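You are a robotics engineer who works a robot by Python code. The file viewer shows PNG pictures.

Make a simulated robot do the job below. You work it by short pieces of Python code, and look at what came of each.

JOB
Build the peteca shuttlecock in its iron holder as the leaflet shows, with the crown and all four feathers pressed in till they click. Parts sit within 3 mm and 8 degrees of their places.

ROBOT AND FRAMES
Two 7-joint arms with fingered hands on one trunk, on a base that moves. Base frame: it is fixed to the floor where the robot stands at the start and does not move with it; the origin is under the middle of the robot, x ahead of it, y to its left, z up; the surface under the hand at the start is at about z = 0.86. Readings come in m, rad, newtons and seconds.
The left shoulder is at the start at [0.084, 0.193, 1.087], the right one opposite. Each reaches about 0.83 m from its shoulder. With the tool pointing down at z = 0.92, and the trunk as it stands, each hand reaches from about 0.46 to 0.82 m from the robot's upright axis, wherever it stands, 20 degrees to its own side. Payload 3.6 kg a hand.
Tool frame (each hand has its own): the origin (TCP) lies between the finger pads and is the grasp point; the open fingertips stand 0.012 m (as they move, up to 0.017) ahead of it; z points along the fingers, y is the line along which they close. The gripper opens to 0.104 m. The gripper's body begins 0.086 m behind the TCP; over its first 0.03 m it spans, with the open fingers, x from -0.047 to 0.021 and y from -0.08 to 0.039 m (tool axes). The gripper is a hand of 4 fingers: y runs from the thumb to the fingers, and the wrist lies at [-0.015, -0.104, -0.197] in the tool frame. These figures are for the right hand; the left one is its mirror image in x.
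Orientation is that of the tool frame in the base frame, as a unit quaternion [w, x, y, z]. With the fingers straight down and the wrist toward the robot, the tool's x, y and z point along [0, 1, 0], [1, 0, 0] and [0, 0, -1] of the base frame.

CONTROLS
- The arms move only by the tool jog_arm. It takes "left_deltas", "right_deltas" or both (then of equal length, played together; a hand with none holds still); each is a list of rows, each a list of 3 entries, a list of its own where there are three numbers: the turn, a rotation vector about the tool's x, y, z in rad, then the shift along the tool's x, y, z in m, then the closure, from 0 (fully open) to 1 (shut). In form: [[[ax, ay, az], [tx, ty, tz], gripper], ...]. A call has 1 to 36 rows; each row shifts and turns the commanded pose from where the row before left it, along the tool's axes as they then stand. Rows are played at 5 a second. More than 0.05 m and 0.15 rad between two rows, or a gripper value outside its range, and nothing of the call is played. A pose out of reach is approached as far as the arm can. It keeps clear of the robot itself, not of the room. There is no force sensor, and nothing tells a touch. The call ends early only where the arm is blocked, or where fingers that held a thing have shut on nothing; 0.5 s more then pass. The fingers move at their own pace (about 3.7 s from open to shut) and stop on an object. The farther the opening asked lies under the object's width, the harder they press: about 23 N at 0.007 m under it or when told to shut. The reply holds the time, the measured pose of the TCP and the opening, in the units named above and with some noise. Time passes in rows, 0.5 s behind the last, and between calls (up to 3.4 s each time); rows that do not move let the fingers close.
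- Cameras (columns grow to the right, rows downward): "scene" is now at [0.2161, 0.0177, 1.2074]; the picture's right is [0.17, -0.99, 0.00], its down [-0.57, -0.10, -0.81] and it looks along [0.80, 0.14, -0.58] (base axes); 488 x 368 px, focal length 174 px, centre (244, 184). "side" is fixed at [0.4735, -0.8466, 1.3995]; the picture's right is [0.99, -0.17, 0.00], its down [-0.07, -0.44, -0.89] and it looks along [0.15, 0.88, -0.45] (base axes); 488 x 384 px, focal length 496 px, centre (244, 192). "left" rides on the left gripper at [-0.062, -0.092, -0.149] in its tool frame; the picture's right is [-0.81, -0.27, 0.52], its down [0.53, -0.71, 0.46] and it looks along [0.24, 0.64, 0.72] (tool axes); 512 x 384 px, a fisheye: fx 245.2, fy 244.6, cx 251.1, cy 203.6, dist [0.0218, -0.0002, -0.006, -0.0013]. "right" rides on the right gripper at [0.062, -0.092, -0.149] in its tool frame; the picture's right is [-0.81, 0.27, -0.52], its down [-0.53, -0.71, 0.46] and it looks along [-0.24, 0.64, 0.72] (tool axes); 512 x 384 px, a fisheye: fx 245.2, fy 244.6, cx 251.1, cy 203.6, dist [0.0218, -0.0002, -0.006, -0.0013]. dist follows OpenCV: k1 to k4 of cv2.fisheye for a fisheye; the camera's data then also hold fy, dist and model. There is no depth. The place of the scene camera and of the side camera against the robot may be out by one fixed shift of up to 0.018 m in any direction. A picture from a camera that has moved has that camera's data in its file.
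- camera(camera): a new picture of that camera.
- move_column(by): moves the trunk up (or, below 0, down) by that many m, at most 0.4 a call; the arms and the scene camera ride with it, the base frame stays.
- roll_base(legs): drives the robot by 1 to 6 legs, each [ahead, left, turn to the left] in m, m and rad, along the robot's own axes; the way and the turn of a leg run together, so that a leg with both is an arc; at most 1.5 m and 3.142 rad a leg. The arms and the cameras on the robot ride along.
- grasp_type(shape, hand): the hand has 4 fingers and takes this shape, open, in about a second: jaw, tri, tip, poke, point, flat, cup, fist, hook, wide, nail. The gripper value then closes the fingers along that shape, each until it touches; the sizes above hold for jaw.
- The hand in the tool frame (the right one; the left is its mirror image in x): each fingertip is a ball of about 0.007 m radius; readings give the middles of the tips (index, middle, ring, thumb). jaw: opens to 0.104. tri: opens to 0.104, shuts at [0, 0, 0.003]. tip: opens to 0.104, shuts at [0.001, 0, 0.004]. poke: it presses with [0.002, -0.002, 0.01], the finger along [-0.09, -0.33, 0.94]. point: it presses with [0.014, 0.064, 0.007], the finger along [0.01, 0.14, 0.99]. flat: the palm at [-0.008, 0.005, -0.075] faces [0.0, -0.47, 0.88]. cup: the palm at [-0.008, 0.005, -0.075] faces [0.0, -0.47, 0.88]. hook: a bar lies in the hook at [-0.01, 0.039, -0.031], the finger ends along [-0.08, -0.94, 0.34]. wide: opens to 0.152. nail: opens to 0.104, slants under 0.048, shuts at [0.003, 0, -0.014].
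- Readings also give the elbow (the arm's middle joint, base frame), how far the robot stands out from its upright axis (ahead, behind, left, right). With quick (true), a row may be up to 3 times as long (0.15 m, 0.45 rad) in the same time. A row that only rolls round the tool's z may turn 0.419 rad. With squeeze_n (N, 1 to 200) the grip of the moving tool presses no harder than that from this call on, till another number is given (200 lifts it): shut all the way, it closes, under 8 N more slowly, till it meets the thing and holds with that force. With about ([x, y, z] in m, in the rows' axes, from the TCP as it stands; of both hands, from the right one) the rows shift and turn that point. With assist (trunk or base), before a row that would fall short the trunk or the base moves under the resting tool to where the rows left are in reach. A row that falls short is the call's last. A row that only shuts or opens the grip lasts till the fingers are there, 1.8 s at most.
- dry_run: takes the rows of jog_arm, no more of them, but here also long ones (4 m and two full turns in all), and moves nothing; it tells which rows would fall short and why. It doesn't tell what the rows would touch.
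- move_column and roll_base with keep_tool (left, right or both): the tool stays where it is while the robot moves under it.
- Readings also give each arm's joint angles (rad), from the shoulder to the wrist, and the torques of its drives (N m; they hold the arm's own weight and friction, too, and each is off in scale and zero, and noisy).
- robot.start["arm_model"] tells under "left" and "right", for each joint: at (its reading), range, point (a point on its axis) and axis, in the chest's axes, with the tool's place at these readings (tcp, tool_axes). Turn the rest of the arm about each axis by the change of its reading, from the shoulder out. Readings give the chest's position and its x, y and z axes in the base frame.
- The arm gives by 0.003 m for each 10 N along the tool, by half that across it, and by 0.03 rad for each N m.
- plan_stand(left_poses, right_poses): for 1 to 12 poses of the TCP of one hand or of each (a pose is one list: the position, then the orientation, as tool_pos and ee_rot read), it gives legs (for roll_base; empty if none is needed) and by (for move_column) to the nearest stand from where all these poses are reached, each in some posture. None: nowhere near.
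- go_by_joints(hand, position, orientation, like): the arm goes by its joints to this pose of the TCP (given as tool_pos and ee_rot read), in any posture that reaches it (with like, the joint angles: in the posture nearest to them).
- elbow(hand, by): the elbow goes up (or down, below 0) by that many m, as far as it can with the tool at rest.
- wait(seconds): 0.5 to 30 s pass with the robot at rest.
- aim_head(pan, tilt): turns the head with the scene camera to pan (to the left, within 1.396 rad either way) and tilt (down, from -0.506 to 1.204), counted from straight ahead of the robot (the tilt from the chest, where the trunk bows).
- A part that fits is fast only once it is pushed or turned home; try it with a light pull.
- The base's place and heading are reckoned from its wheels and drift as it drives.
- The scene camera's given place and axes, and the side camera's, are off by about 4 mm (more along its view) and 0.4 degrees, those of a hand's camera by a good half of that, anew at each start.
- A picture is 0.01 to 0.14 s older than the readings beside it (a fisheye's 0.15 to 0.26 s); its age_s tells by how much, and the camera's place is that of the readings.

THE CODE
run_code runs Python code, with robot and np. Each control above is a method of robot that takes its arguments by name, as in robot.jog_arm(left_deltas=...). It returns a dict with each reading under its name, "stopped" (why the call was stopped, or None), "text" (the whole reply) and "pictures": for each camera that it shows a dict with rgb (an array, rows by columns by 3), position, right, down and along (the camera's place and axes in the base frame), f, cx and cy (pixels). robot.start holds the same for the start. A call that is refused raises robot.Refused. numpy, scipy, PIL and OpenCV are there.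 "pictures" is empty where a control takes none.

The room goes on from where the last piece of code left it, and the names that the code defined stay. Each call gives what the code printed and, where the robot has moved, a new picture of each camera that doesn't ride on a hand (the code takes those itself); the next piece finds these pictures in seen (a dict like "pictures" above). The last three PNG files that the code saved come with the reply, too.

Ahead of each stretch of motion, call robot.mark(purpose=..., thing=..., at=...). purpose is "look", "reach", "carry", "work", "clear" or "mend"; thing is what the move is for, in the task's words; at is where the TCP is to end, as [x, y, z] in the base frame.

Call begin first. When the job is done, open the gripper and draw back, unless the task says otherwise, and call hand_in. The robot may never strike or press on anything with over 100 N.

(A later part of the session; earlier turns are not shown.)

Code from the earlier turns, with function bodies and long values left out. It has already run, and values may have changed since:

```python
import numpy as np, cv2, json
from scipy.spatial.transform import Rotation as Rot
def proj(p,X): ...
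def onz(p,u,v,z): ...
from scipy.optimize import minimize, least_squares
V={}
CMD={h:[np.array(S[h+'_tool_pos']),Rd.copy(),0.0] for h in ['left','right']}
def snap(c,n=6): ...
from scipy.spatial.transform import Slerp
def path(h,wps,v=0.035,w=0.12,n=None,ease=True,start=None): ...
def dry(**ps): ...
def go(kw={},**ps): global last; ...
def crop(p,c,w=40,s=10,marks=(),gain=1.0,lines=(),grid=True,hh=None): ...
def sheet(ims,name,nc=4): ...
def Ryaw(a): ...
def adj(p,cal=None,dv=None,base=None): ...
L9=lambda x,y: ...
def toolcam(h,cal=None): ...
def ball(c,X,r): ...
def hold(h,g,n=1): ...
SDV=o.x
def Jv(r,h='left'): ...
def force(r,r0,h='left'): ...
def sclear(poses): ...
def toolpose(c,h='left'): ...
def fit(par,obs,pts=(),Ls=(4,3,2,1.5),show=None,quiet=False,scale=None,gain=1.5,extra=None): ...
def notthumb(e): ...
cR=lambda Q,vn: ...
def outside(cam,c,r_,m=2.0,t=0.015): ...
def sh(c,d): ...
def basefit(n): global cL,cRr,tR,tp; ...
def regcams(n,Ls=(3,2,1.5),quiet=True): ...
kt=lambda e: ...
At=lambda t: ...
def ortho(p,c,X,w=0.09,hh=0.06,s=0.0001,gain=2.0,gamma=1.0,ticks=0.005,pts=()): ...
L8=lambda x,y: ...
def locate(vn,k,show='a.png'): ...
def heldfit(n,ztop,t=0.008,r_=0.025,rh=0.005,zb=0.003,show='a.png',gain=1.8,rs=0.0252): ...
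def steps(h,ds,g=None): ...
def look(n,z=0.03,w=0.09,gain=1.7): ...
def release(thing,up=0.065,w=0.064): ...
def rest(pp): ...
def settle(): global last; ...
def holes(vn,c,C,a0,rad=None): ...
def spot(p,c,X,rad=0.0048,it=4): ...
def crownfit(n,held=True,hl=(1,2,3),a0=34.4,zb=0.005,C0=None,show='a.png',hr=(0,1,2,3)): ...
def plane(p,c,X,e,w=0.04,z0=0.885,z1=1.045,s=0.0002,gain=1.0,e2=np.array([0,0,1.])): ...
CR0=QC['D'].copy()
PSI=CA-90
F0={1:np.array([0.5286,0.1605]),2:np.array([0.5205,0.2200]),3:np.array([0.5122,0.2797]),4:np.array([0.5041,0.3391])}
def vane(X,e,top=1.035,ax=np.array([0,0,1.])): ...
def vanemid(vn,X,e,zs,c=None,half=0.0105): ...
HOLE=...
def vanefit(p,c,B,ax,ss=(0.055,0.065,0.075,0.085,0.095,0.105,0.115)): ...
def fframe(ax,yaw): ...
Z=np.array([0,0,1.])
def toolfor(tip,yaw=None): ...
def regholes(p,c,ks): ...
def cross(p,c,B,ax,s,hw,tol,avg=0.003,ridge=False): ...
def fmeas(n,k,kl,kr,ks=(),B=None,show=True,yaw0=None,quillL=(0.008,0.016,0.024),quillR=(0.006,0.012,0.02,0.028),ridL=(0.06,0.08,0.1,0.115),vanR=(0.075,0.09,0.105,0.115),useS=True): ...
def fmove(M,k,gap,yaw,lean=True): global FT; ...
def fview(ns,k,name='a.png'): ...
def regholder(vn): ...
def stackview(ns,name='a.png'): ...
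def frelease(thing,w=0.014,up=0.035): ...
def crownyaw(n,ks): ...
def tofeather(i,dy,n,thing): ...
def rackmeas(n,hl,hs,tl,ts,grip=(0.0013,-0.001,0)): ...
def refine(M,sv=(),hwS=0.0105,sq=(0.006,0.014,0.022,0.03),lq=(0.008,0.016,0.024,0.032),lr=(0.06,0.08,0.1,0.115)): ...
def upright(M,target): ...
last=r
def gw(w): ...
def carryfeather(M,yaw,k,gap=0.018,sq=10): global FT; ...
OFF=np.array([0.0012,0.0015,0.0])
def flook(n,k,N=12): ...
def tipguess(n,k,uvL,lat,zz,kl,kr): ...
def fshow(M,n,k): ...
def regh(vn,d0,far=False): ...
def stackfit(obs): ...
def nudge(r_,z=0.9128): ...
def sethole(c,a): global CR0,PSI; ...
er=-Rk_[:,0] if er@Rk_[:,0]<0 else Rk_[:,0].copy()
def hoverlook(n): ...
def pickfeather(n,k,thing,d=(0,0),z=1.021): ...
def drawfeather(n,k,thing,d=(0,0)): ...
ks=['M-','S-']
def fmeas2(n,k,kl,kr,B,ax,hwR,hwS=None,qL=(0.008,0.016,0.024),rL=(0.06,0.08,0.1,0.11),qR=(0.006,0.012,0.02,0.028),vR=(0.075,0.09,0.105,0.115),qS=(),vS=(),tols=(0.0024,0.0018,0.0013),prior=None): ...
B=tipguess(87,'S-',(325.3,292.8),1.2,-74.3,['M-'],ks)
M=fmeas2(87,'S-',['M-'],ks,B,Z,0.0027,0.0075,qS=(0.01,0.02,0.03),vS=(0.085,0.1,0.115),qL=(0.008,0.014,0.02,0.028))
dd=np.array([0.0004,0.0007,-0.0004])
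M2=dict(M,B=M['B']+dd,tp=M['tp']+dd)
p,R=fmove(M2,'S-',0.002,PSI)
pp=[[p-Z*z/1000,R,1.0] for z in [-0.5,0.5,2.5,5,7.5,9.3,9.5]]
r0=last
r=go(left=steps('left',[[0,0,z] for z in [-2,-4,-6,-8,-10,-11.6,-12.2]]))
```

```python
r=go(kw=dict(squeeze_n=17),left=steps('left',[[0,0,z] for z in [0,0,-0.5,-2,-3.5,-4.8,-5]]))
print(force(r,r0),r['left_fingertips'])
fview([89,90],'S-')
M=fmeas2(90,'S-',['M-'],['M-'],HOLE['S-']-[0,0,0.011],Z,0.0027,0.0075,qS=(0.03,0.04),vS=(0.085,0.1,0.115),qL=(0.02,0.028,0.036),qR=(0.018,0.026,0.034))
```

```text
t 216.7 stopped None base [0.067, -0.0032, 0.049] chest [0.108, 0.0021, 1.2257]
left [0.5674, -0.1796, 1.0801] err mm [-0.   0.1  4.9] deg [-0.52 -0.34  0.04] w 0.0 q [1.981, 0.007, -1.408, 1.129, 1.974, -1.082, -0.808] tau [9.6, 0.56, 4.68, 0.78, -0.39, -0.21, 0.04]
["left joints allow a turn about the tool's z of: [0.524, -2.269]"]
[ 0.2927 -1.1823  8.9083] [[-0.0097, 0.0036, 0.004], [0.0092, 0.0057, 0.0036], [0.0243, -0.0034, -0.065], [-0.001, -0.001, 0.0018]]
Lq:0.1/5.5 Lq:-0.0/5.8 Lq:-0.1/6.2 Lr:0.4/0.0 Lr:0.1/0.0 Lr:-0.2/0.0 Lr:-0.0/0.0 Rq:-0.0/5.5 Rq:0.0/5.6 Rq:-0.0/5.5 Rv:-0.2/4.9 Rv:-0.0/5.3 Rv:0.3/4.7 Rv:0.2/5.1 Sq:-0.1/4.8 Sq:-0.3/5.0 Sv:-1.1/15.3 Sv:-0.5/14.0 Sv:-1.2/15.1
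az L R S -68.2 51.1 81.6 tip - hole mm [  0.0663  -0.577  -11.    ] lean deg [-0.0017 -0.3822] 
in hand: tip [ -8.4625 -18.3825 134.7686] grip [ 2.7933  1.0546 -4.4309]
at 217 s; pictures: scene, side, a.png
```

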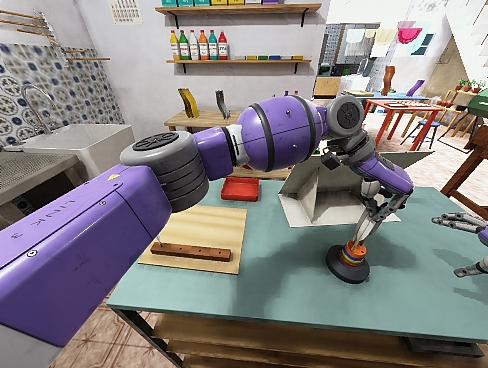

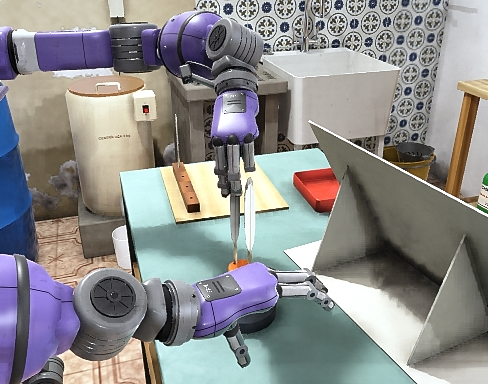

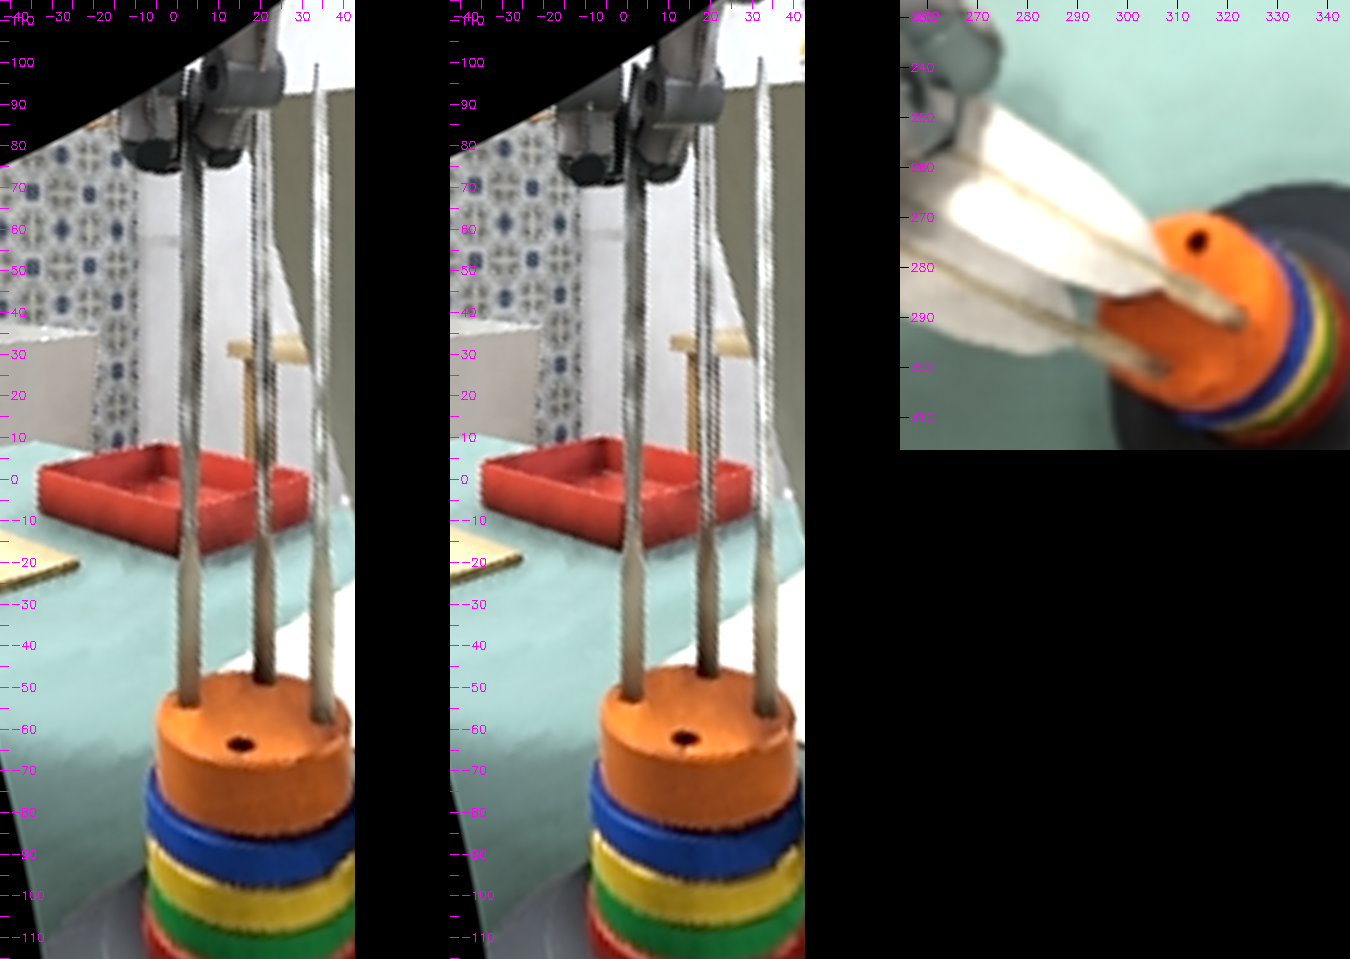

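```python
r=go(left=steps('left',[[0,0,z] for z in [-1.4,-2.4,-2.4,-0.5,2.5,5.5,7.6,8.4,8.5]]))
print(force(r,r0),r['left_fingertips'])
for c in ['left','right','side']: V[c+'91']=snap(c,10)
stackview([88,90,91])
```

```text
t 218.8 stopped None base [0.067, -0.0032, 0.049] chest [0.1081, 0.0015, 1.2258]
left [0.5673, -0.1795, 1.0837] err mm [-0.1  0.2  0. ] deg [-0.04 -0.16 -0.07] w 0.0 q [1.986, 0.003, -1.403, 1.129, 1.972, -1.093, -0.801] tau [12.47, 0.16, 10.1, 0.3, 0.57, 0.63, 0.14]
["left joints allow a turn about the tool's z of: [0.524, -2.269]"]
[ 0.799  -1.3164 -1.4292] [[-0.0097, 0.0036, 0.004], [0.0092, 0.0057, 0.0036], [0.0243, -0.0034, -0.065], [-0.001, -0.001, 0.0018]]
at 219 s; pictures: scene, side, a.png
```

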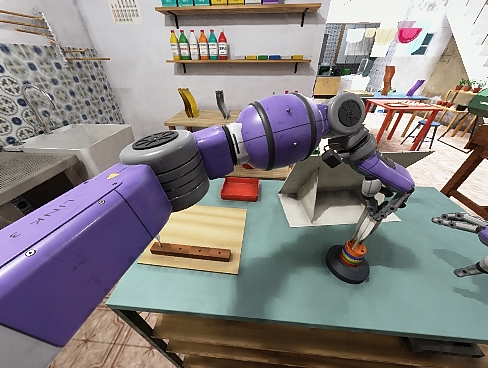

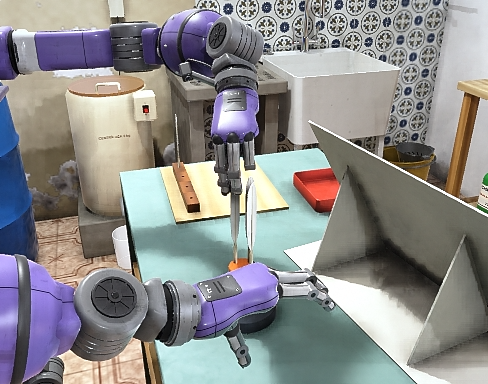

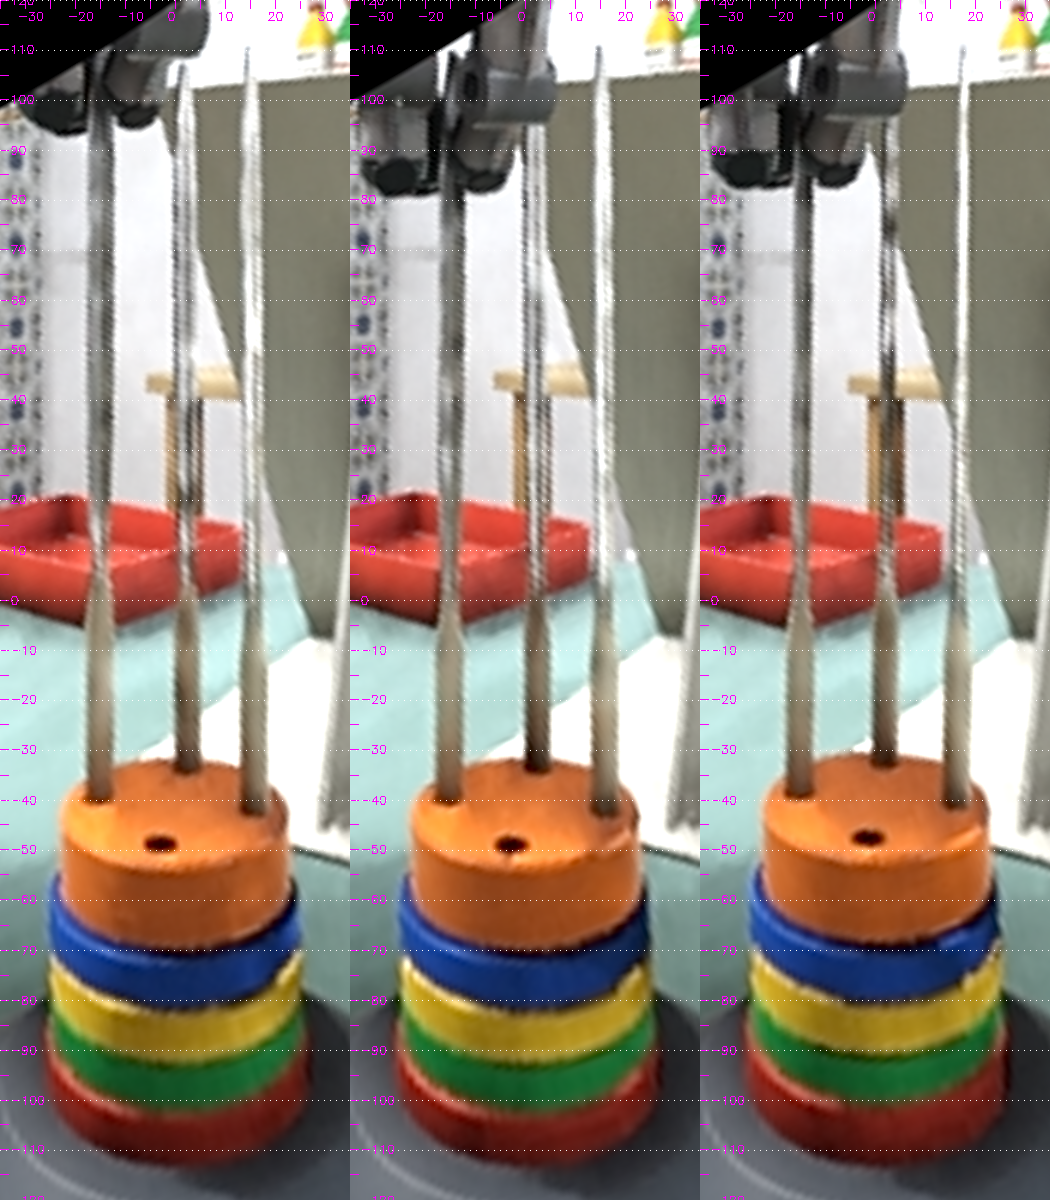

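```python
r=go(left=steps('left',[[0,0,z] for z in [-1,-1.9,-2.1]]));print(force(r,r0))
p1,R,_=CMD['left'];ex=R[:,0].copy();ex[2]=0;ex/=np.linalg.norm(ex)
robot.mark(purpose='clear',thing='third feather',at=[float(x) for x in p1-ex*0.006+[0,0,0.045]])
r=go(left=steps('left',[-ex*s for s in (0.2,1.2,2.8,4.4,5.5,6,6)],g=gw(0.018)));print(r['left_fingertips'])
fview([91,92],'S-')
sheet([crop(V['side92'],(238,180),60,12,gain=1.1),crop(V['left92'],(268,255),80,9,gain=1.3)],'b.png')
```

```text
t 219.5 stopped None base [0.067, -0.0032, 0.049] chest [0.108, 0.0015, 1.2258]
left [0.5679, -0.1804, 1.0814] err mm [ 0.5 -0.7 -0.2] deg [-0.04 -0.16 -0.07] w 0.0 q [1.983, 0.003, -1.403, 1.129, 1.97, -1.091, -0.803] tau [11.77, 1.04, 9.67, 1.14, 0.4, 0.65, 0.1]
["left joints allow a turn about the tool's z of: [0.524, -2.269]"]
[ 0.501  -1.0183 -0.184 ]
t 222.1 stopped None base [0.067, -0.0032, 0.049] chest [0.108, 0.0015, 1.2258]
left [0.5616, -0.179, 1.0816] err mm [ 0.1 -0.5  0. ] deg [ 0.07 -0.16  0.17] w 0.0172 q [1.981, 0.019, -1.407, 1.168, 1.96, -1.08, -0.778] tau [11.3, 0.7, 9.69, 0.49, 0.48, 0.85, 0.07]
["left joints allow a turn about the tool's z of: [0.524, -2.269]"]
[[-0.009, 0.0166, 0.004], [0.009, 0.0169, 0.0044], [0.0254, -0.0076, -0.0564], [-0.0005, -0.0183, 0.0027]]
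at 222 s; pictures: scene, side, a.png, b.png
```

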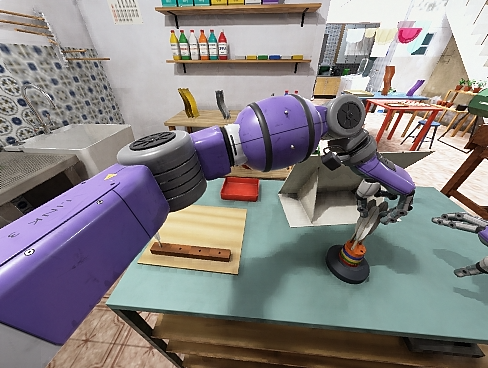

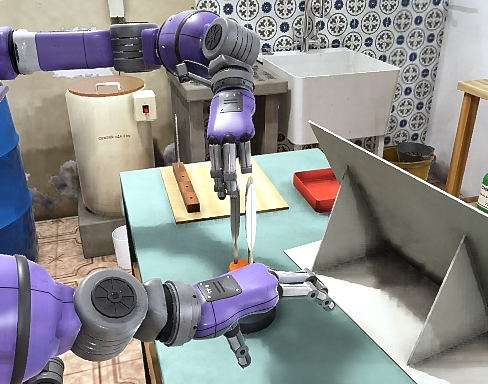

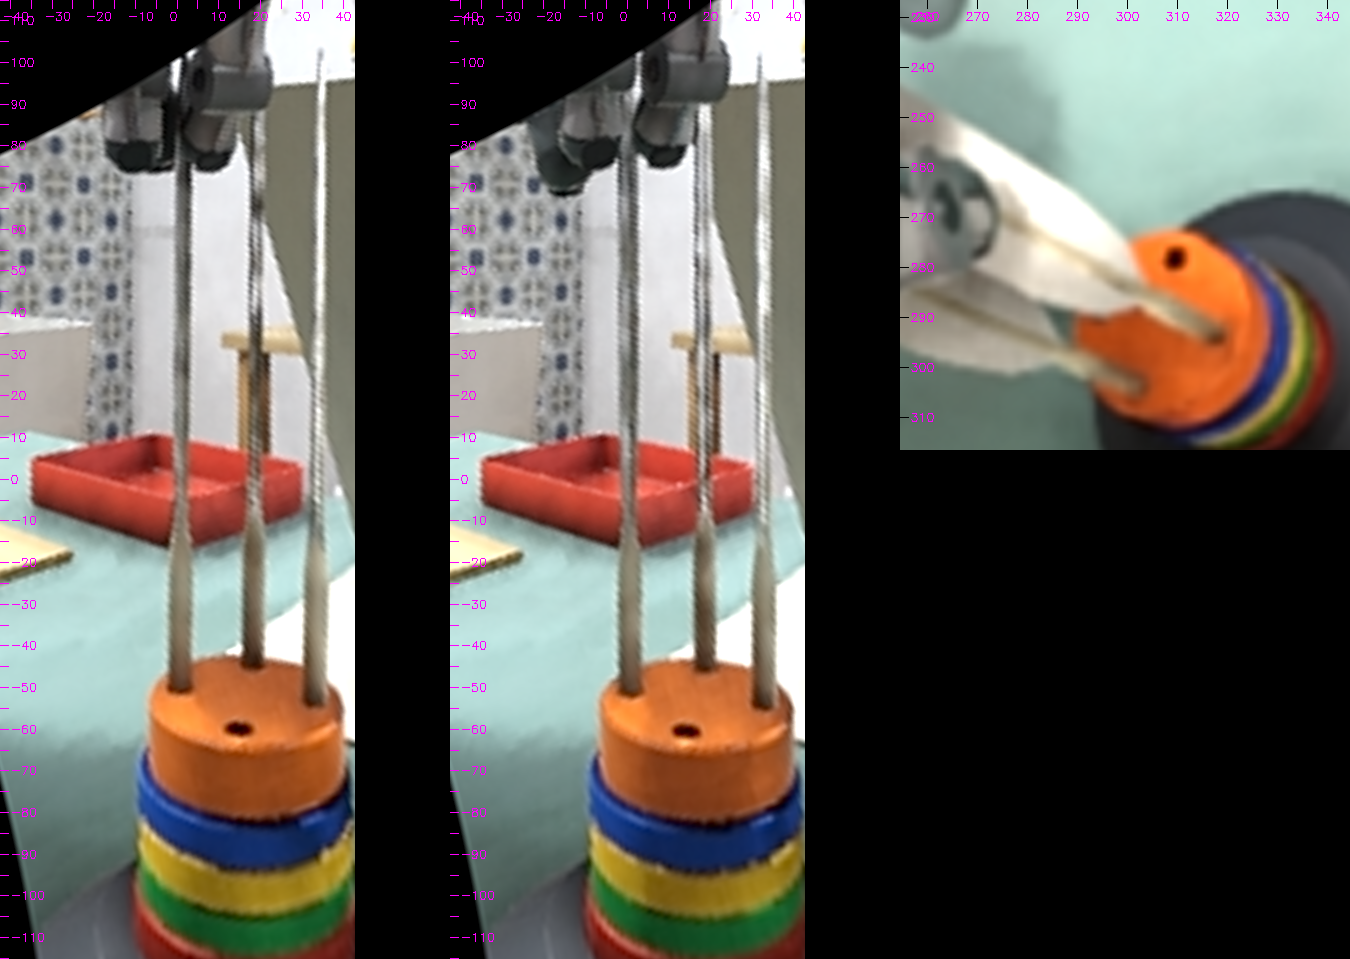

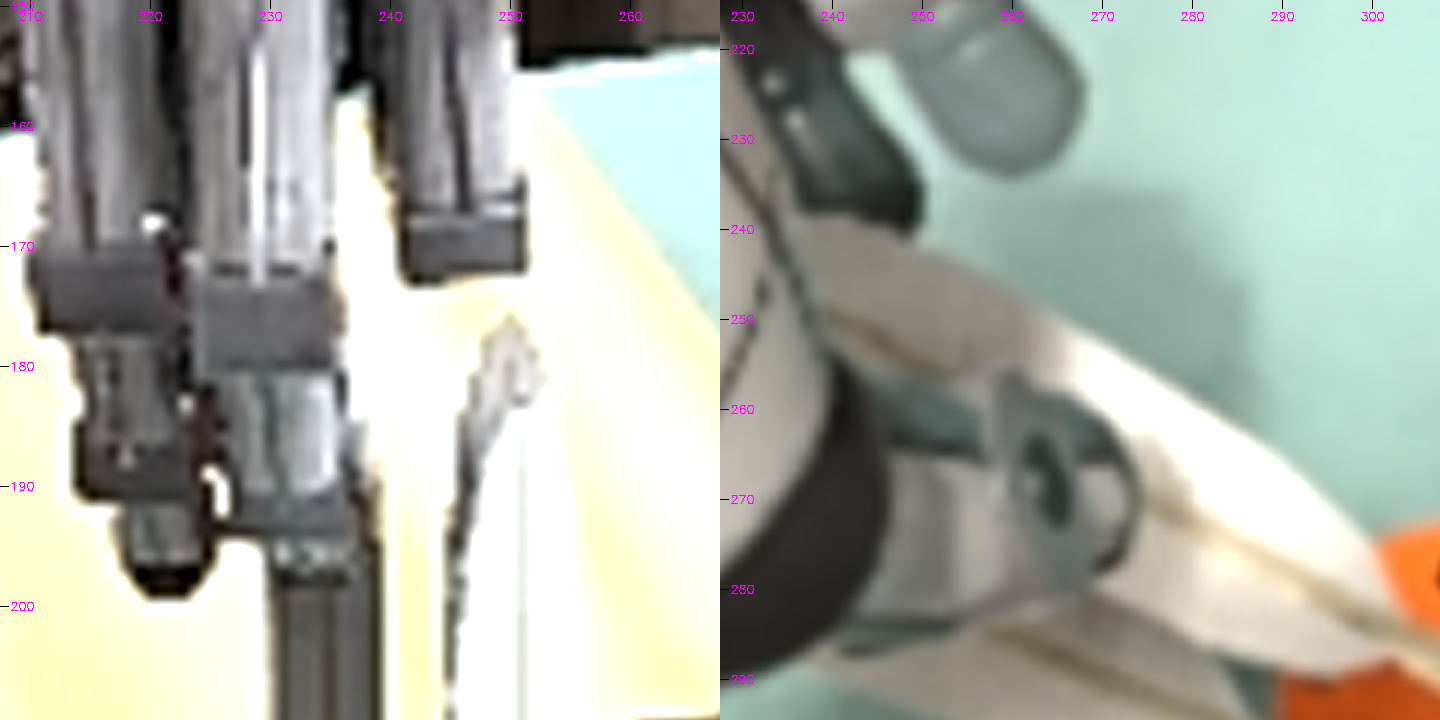

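```python
r=go(left=steps('left',[[-0.5*s,-1.5*s,z] for s,z in [(0.6,2),(1,8),(1,18),(1,30),(1,40),(1,44.5),(1,45)]]))
for c in ['left','right','side']: V[c+'93']=snap(c,12)
stackview([81,93])
sheet([crop(V['left93'],(300,270),110,8,gain=1.2)],'b.png')
```

```text
t 223.6 stopped None base [0.067, -0.0032, 0.049] chest [0.109, 0.0014, 1.2259]
left [0.5621, -0.1808, 1.1264] err mm [ 1.1 -0.8 -0.2] deg [-0.04 -0.15  0.05] w 0.0171 q [2.058, 0.002, -1.375, 1.126, 2.009, -1.138, -0.763] tau [11.72, 0.54, 9.99, 0.1, 0.53, 0.65, 0.12]
["left joints allow a turn about the tool's z of: [0.524, -2.269]"]
at 224 s; pictures: scene, side, a.png, b.png
```

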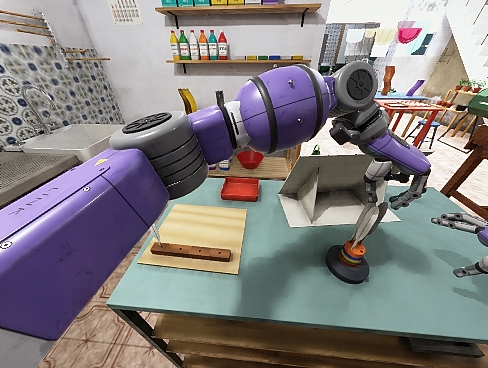

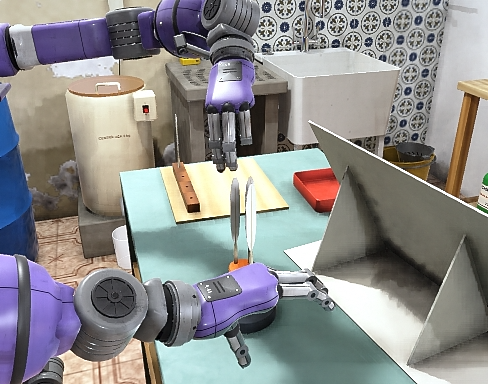

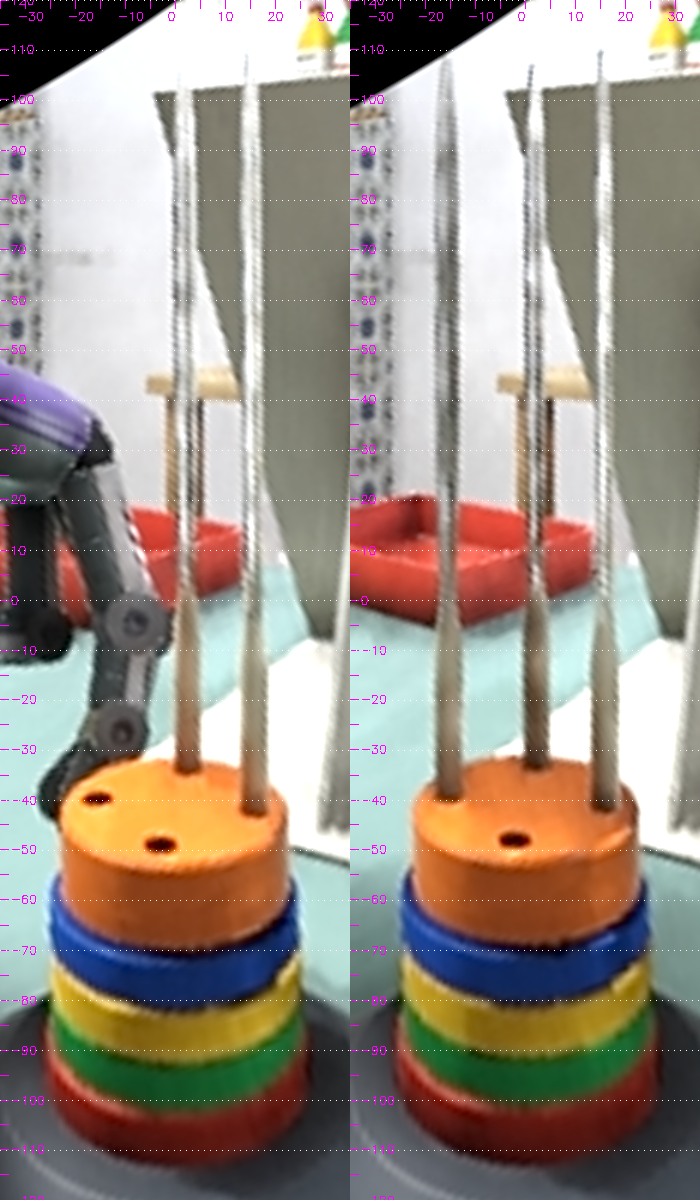

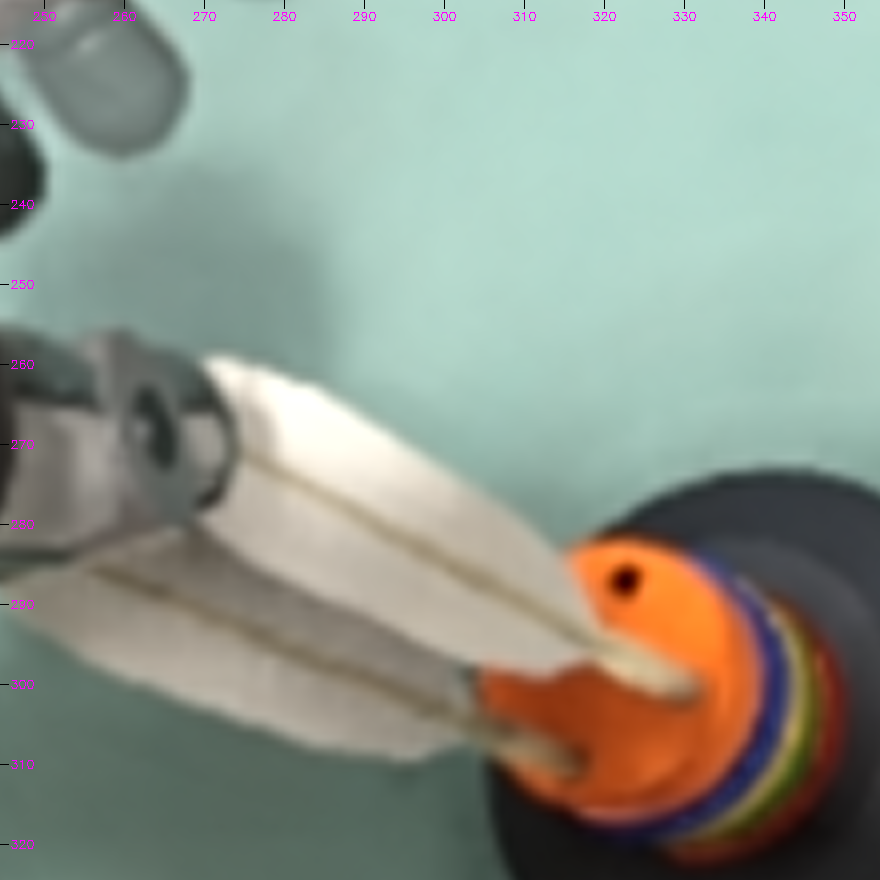

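```python
def crownfit(n,free=('M-',),quills=('M+','S+','S-'),useL=True):
    pr_=V['right%d'%n];cr=regholder('right%d'%n);pl=V['left%d'%n];cL=regh('left%d'%n,-OFF)
    P=lambda v,k:np.r_[v[:2],CR0[2]]+Rot.from_rotvec([0,0,v[2]]).apply(HOLE[k]-CR0)
    v=np.r_[CR0[:2],0,0,0]
    for it in range(3):
        dl=np.r_[v[3:],0]
        O=[(k,0)+cross(pr_,cr,P(v,k),Z,s,0.0026,0.002) for k in quills for s in (0.008,0.016,0.024)]
        O+=[(k,1)+cross(pl,cL,P(v,k)+dl,Z,s,0.0026,0.002) for k in quills if k!='S+' and useL for s in (0.012,0.018)]
        Hs=[(k,j,onz(c,*spot(p,c,P(v,k)+j*dl,rad=0.0052,it=6),CR0[2])) for k in free for j,(p,c) in enumerate([(pr_,cr),(pl,cL)])]
        f=lambda v:np.r_[[(P(v,o[0])+o[1]*np.r_[v[3:],0]-o[2])@o[3]/0.0003 for o in O],np.ravel([(P(v,k)+j*np.r_[v[3:],0]-X)[:2]/0.0003 for k,j,X in Hs]),v[3:]/0.0015]
        o=least_squares(f,v,x_scale=[.001,.001,.05,.001,.001],loss='soft_l1');v=o.x
    print('centre shift',(v[:2]-CR0[:2])*1000,'turn',np.degrees(v[2]),'left off',v[3:]*1000,o.fun.round(1));return v
v=crownfit(93);v=crownfit(92);_=crownfit(81,free=('M-','S-'),quills=('M+','S+'))
def inhand(yaw,roll,tilt):
    """tool axes in the feather frame (n, t, up)"""
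    return Rot.from_rotvec([np.radians(roll),0,0]).as_matrix()@Rot.from_rotvec([0,-np.radians(tilt),0]).as_matrix()@Ryaw(-yaw)
print(inhand(50,0,8.6).T@Z)
for yw,ro,ti in [(50,28,8),(20,28,6),(50,22,8),(0,28,4)]:
    R=fframe(Z,-50)@inhand(yw,ro,ti)
    print(yw,ro,ti,R[:,2],dry(left=path('left',[(HOLE['M-']+[0,0,0.17],R),(HOLE['M-']+[0,0,0.12],R)]))['text'][:0])
print([j['range'] for j in robot.start['arm_model']['left']['joints']] if 'joints' in robot.start['arm_model']['left'] else robot.start['arm_model']['left'])
```

```text
left93 [-1.7705 -2.2625  0.006 ]
centre shift [2.035  1.3053] turn 2.498694102073177 left off [-0.3248 -1.4778] [-0.6 -0.1 -0.1  0.3  0.3  0.2 -0.1  0.  -0.3  2.8  2.7 -0.9 -0.6  0.2 -0.2  0.7  0.9 -0.2 -1. ]
left92 [-2.5333 -2.2669  0.0485]
centre shift [1.9493 1.1989] turn 2.234682069110141 left off [-1.1822 -0.3921] [-0.5  0.   0.4  0.3  0.2  0.2 -0.3 -0.1 -0.3  5.8 -0.3 -0.1 -0.2 -0.1  0.   0.5  0.3 -0.8 -0.3]
left81 [-1.0239 -5.1858  0.1937]
centre shift [ 0.5214 -0.0949] turn 0.24052696264490103 left off [-0.8392 -0.7456] [-0.2  0.  -0.6  0.2  0.3 -0.1  0.9  0.7  0.1 -0.4  0.5  0.3  0.   0.1  0.3  1.4 -0.6 -0.5]
[ 0.1146  0.0961 -0.9888]
every row is in reach
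left fingertips at the last pose, as now bent (base frame): [[0.558, -0.217, 1.063], [0.574, -0.222, 1.07], [0.565, -0.215, 1.135], [0.571, -0.187, 1.077]]
50 28 8 [ 0.4456  0.1922 -0.8744] 
every row is in reach
left fingertips at the last pose, as now bent (base frame): [[0.566, -0.221, 1.066], [0.582, -0.217, 1.074], [0.562, -0.204, 1.136], [0.562, -0.187, 1.073]]
20 28 6 [ 0.4249  0.22   -0.8781] 
every row is in reach
left fingertips at the last pose, as now bent (base frame): [[0.557, -0.218, 1.065], [0.574, -0.223, 1.071], [0.57, -0.211, 1.136], [0.571, -0.187, 1.076]]
50 22 8 [ 0.3736  0.1318 -0.9182] 
every row is in reach
left fingertips at the last pose, as now bent (base frame): [[0.572, -0.222, 1.068], [0.585, -0.212, 1.077], [0.557, -0.199, 1.135], [0.557, -0.19, 1.071]]
0 28 4 [ 0.4036  0.2476 -0.8808] 
{'at': [0.57194, 1.83556, 0.49899, 2.05495, 1.67813, -1.32156, 0.6168], 'range': [[-1.15192, 2.96706], [-0.40143, 2.56563], [-2.56563, 2.56563], [0.03491, 2.51327], [-2.86234, 2.86234], [-2.00713, 2.00713], [-3.00197, 3.00197]], 'point': [[0.02, 0.1246, 0.0], [0.02, 0.1926, 0.0], [0.0067, 0.2829, 0.0206], [-0.01, 0.4901, 0.0938], [0.0389, 0.4617, 0.1722], [0.1365, 0.352, 0.3019], [0.1883, 0.352, 0.2834]], 'axis': [[0.0, -1.0, 0.0], [0.8408, 0.0, 0.5413], [0.1416, -0.9652, -0.22], [0.8611, 0.2297, -0.4536], [-0.4981, 0.56, -0.662], [-0.1935, -0.816, -0.5447], [-0.942, -0.0006, 0.3356]], 'slides': [False, False, False, False, False, False, False], 'tcp': [0.3322, 0.3371, 0.1947], 'tool_axes': [[-0.0007, 1.0, -0.0002], [0.8349, 0.0006, 0.5504], [0.5504, 0.0002, -0.8349]]}
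at 224 s; pictures: scene, side
```

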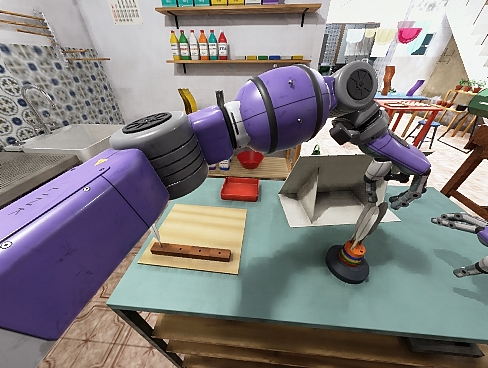

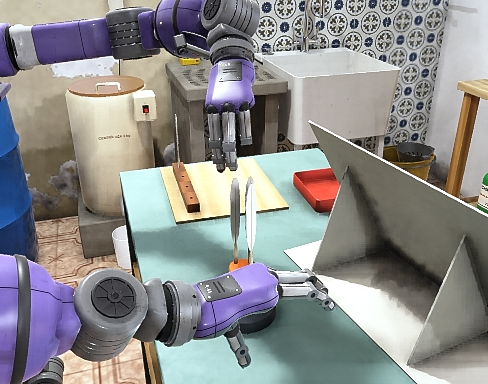

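```python
sethole([0.5805,-0.1928,0.9544],39.9)
V['scene93']=snap('scene',12)
M=fmeas2(93,'S-',['M-'],['M-'],HOLE['S-']-[0,0,0.011],Z,0.0023,0.0072,qS=(0.026,0.034,0.04),vS=(0.085,0.1,0.115,0.13),qL=(0.02,0.028,0.036),qR=(0.018,0.026,0.034),vR=(0.075,0.09,0.105,0.12,0.135))
sheet([crop(V['side%d'%n],(244,222),44,10,hh=104) for n in (84,93)]+[ortho(V['left93'],M['cL'],HOLE['S-']+[0,0,0.06],0.06,0.156,0.00015,gain=1.2,pts=[HOLE['S-']+Z*s for s in np.arange(0,0.13,0.01)])],'a.png')
```

```text
Lq:0.2/6.0 Lq:0.0/6.3 Lq:0.1/6.5 Lr:-0.4/0.0 Lr:0.1/0.0 Lr:0.0/0.0 Lr:-0.1/0.0 Rq:-0.1/5.4 Rq:-0.1/5.2 Rq:0.1/5.6 Rv:-0.1/4.5 Rv:0.1/4.8 Rv:0.0/4.9 Rv:0.3/4.6 Rv:0.2/4.8 Sq:0.4/4.7 Sq:-0.9/5.2 Sq:-1.0/4.7 Sv:-1.1/14.1 Sv:-1.0/13.9 Sv:-1.1/14.0 Sv:-1.3/14.4
az L R S -65.2 51.4 81.6 tip - hole mm [  0.1301  -0.2251 -11.    ] lean deg [-0.123   0.3636] 
in hand: tip [ -4.4238 -24.059  180.3082] grip [ 6.0393 -6.98   40.738 ]
at 224 s; pictures: a.png
```

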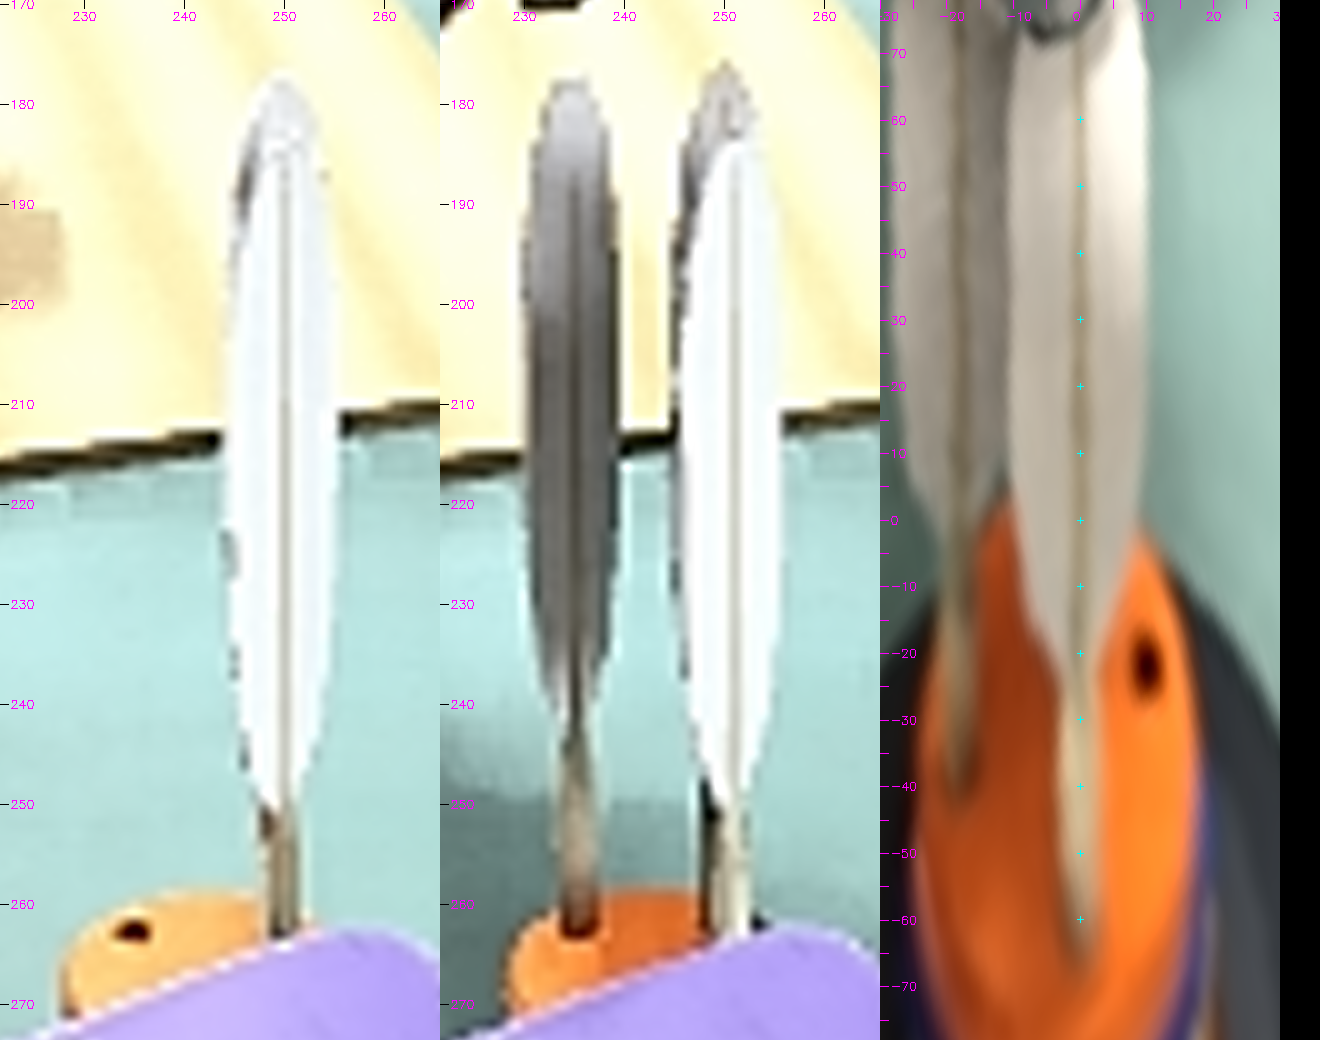

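```python
R4=fframe(Z,6.3)@inhand(20,27,5);GP=np.array([0.003,0,0.004])
tg=F0[4]+[0.0008,0.0003];T4=lambda z:np.r_[tg,z]-R4@GP
p1,R1,_=CMD['left'];sl=Slerp([0,1],Rot.from_matrix([R1,R4]))
robot.mark(purpose='reach',thing='fourth feather',at=[float(x) for x in T4(1.017)])
pp=rest(path('left',[([0.556,-0.11,1.145],sl(0.15).as_matrix(),gw(0.024)),([0.525,tg[1]-0.14,1.115],sl(0.75).as_matrix()),(T4(1.08)+[0.002,-0.015,0],R4),(T4(1.05),R4)],v=0.038))
sclear(pp);t=dry(left=pp+[[T4(1.017),R4,gw(0.024)]])['text'];assert 'every row' in t
r=go(left=pp);print(r['left_fingertips'],r['left_elbow'])
for c in ['left','side']: V[c+'94']=snap(c,10)
c=adj(V['left94']);tp,tR=toolpose(c);g=tp+tR@GP;print(g)
print(vanemid('left94',g,er,[1.005,0.99,0.97,0.95]))
cs=adj(V['side94'],dv=SDV);ft=tp+np.array(r['left_fingertips'])[[0,1,3]]@tR.T
sheet([crop(V['left94'],proj(c,g-Z*0.05),140,5,lines=[proj(c,vane(g[:2],er))]),crop(V['side94'],proj(cs,g-Z*0.02),50,14,marks=proj(cs,np.vstack([ft,[g-Z*s for s in (0,0.015,0.03,0.05,0.07)]])))],'a.png')
```

```text
stand clearance [179, 178, 175, 161, 148, 135, 135, 148, 173, 205, 226, 251, 284, 319, 349, 363, 368, 369, 369]
every row is in reach
left fingertips at the last pose, as now bent (base frame): [[0.514, 0.334, 1.01], [0.52, 0.349, 1.018], [0.498, 0.341, 1.081], [0.484, 0.349, 1.018]]
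t 227.8 stopped None base [0.067, -0.0032, 0.049] chest [0.1082, 0.0014, 1.2258]
left [0.5003, 0.3432, 1.0528] err mm [-1.7 -1.7  0.6] deg [-0.06  0.05  0.28] w 0.0217 q [2.349, 1.353, -1.88, 2.311, 0.979, -1.354, 0.565] tau [6.28, -1.59, 9.41, -0.98, -0.83, 0.48, 0.06]
["left joints allow a turn about the tool's z of: [3.665, -2.094]"]
[[-0.0087, 0.0189, 0.0036], [0.0073, 0.019, 0.0036], [0.0254, -0.0076, -0.0564], [-0.0006, -0.0198, 0.0029]] [0.1913, 0.495, 1.243]
[0.5011 0.3479 1.0505]
[[ 1.005  0.65  21.9    1.   ]
 [ 0.99  -1.2   27.     1.9  ]
 [ 0.97   1.7   21.6    1.5  ]
 [ 0.95   1.25  19.9    1.8  ]]
at 228 s; pictures: scene, side, a.png
```

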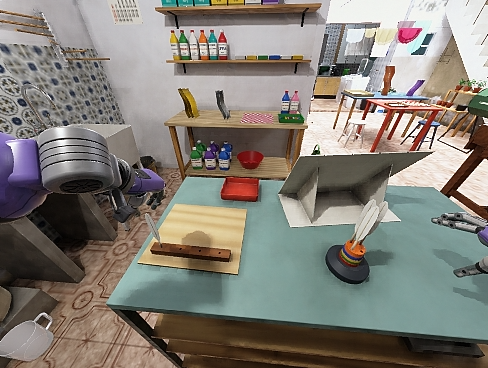

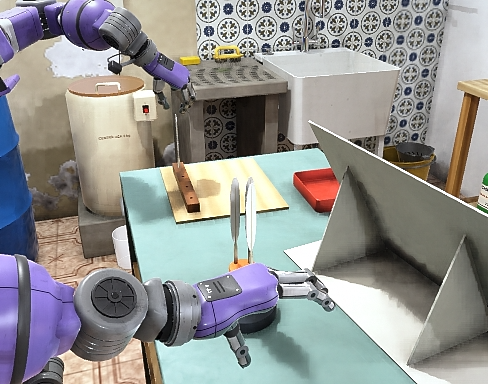

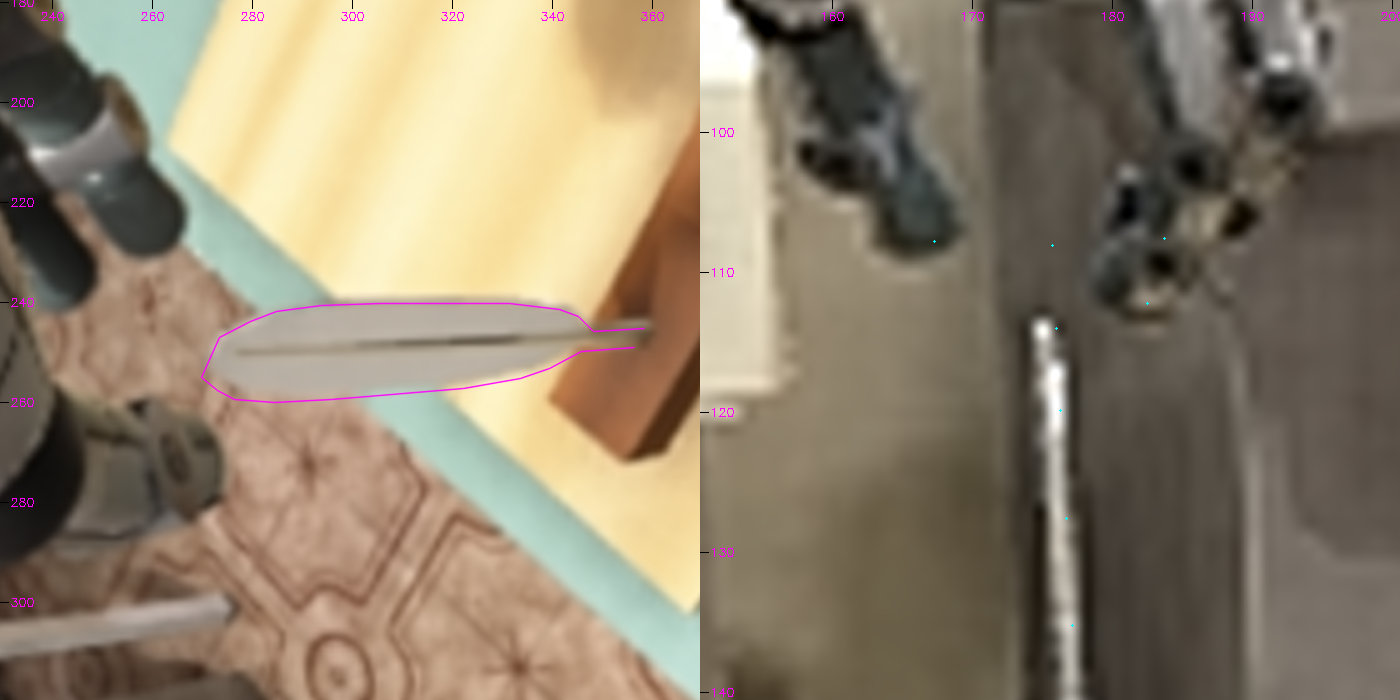

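```python
r0=last;p1=CMD['left'][0]
go(left=rest(path('left',[(p1+[0.0004,-0.0011,-0.033],R4,gw(0.02))],v=0.016)))
r=go(kw=dict(squeeze_n=9),left=hold('left',1.0,1));print(r['left_fingertips'],force(r,r0))
def racklook(n):
    for c in ['left','side']: V[c+str(n)]=snap(c,10)
    c=adj(V['left%d'%n]);tp,tR=toolpose(c);g=tp+tR@GP;cs=adj(V['side%d'%n],dv=SDV)
    sheet([crop(V['left%d'%n],(315,245),140,6),crop(V['side%d'%n],proj(cs,g-Z*0.08),50,8,hh=105)],'a.png')
racklook(95)
```

```text
t 229.3 stopped None base [0.067, -0.0032, 0.049] chest [0.1082, 0.0014, 1.2258]
left [0.501, 0.3434, 1.0209] err mm [-1.4 -0.4  1.7] deg [-0.04  0.07  0.19] w 0.0189 q [2.265, 1.347, -1.915, 2.311, 0.876, -1.3, 0.62] tau [6.48, -1.23, 9.39, -0.34, -0.79, 0.34, 0.01]
["left joints allow a turn about the tool's z of: [3.665, -2.094]"]
t 230.8 stopped None base [0.067, -0.0032, 0.049] chest [0.1082, 0.0014, 1.2258]
left [0.5009, 0.3435, 1.0209] err mm [-1.5 -0.3  1.7] deg [-0.04  0.07  0.19] w 0.0001 q [2.265, 1.349, -1.915, 2.311, 0.876, -1.3, 0.62] tau [6.32, -1.79, 9.31, -0.12, -0.77, 0.25, 0.15]
["left joints allow a turn about the tool's z of: [3.665, -2.094]"]
[[-0.0088, 0.0033, 0.0036], [0.0088, 0.0047, 0.0046], [0.0253, -0.0069, -0.0599], [0.0003, -0.005, 0.0019]] [ 2.147   0.3351 -1.7551]
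at 231 s; pictures: scene, side, a.png
```

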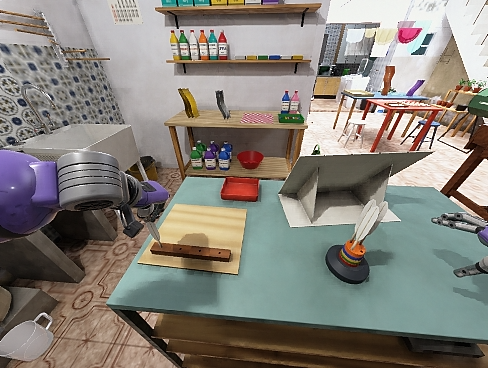

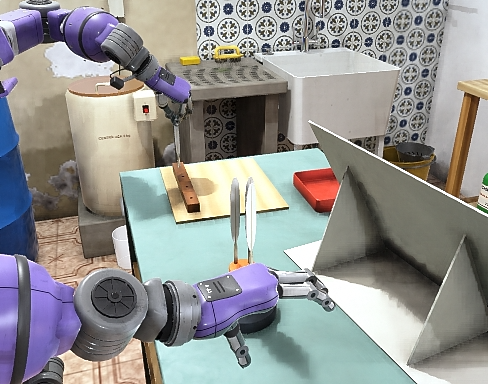

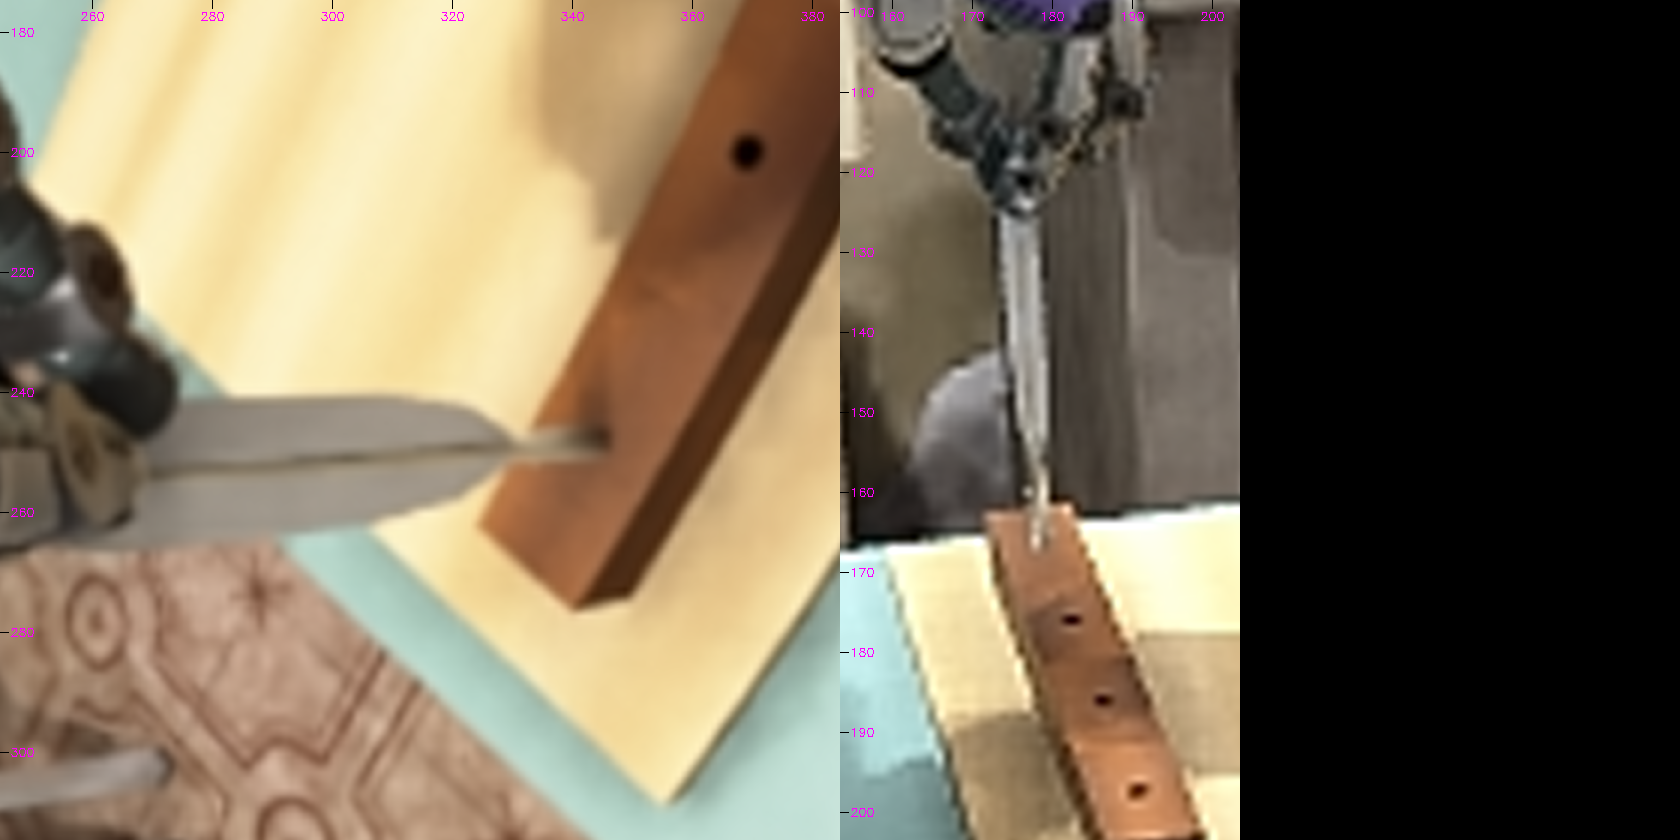

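```python
r0=last
robot.mark(purpose='carry',thing='fourth feather',at=[float(HOLE['M-'][0]),float(HOLE['M-'][1]),1.088])
r=go(kw=dict(squeeze_n=7),left=steps('left',[[0,0,z] for z in [1.5,4.5,9,15,22,31,41,48,49.7,50]]));print(r['left_fingertips'],force(r,r0))
racklook(96)
```

```text
t 233.2 stopped None base [0.067, -0.0032, 0.049] chest [0.1082, 0.0014, 1.2258]
left [0.4999, 0.3429, 1.0695] err mm [-2.5 -0.9  0.3] deg [-0.04  0.07  0.19] w 0.0001 q [2.347, 1.349, -1.813, 2.304, 1.03, -1.391, 0.534] tau [6.8, -2.0, 9.6, -0.81, -0.69, 0.27, 0.05]
["left joints allow a turn about the tool's z of: [3.665, -2.094]"]
[[-0.0069, 0.0032, 0.0041], [0.0088, 0.0047, 0.0046], [0.0249, -0.0054, -0.0617], [0.0002, -0.0058, 0.0033]] [ 0.0414 -0.0868 -0.3519]
at 233 s; pictures: scene, side, a.png
```

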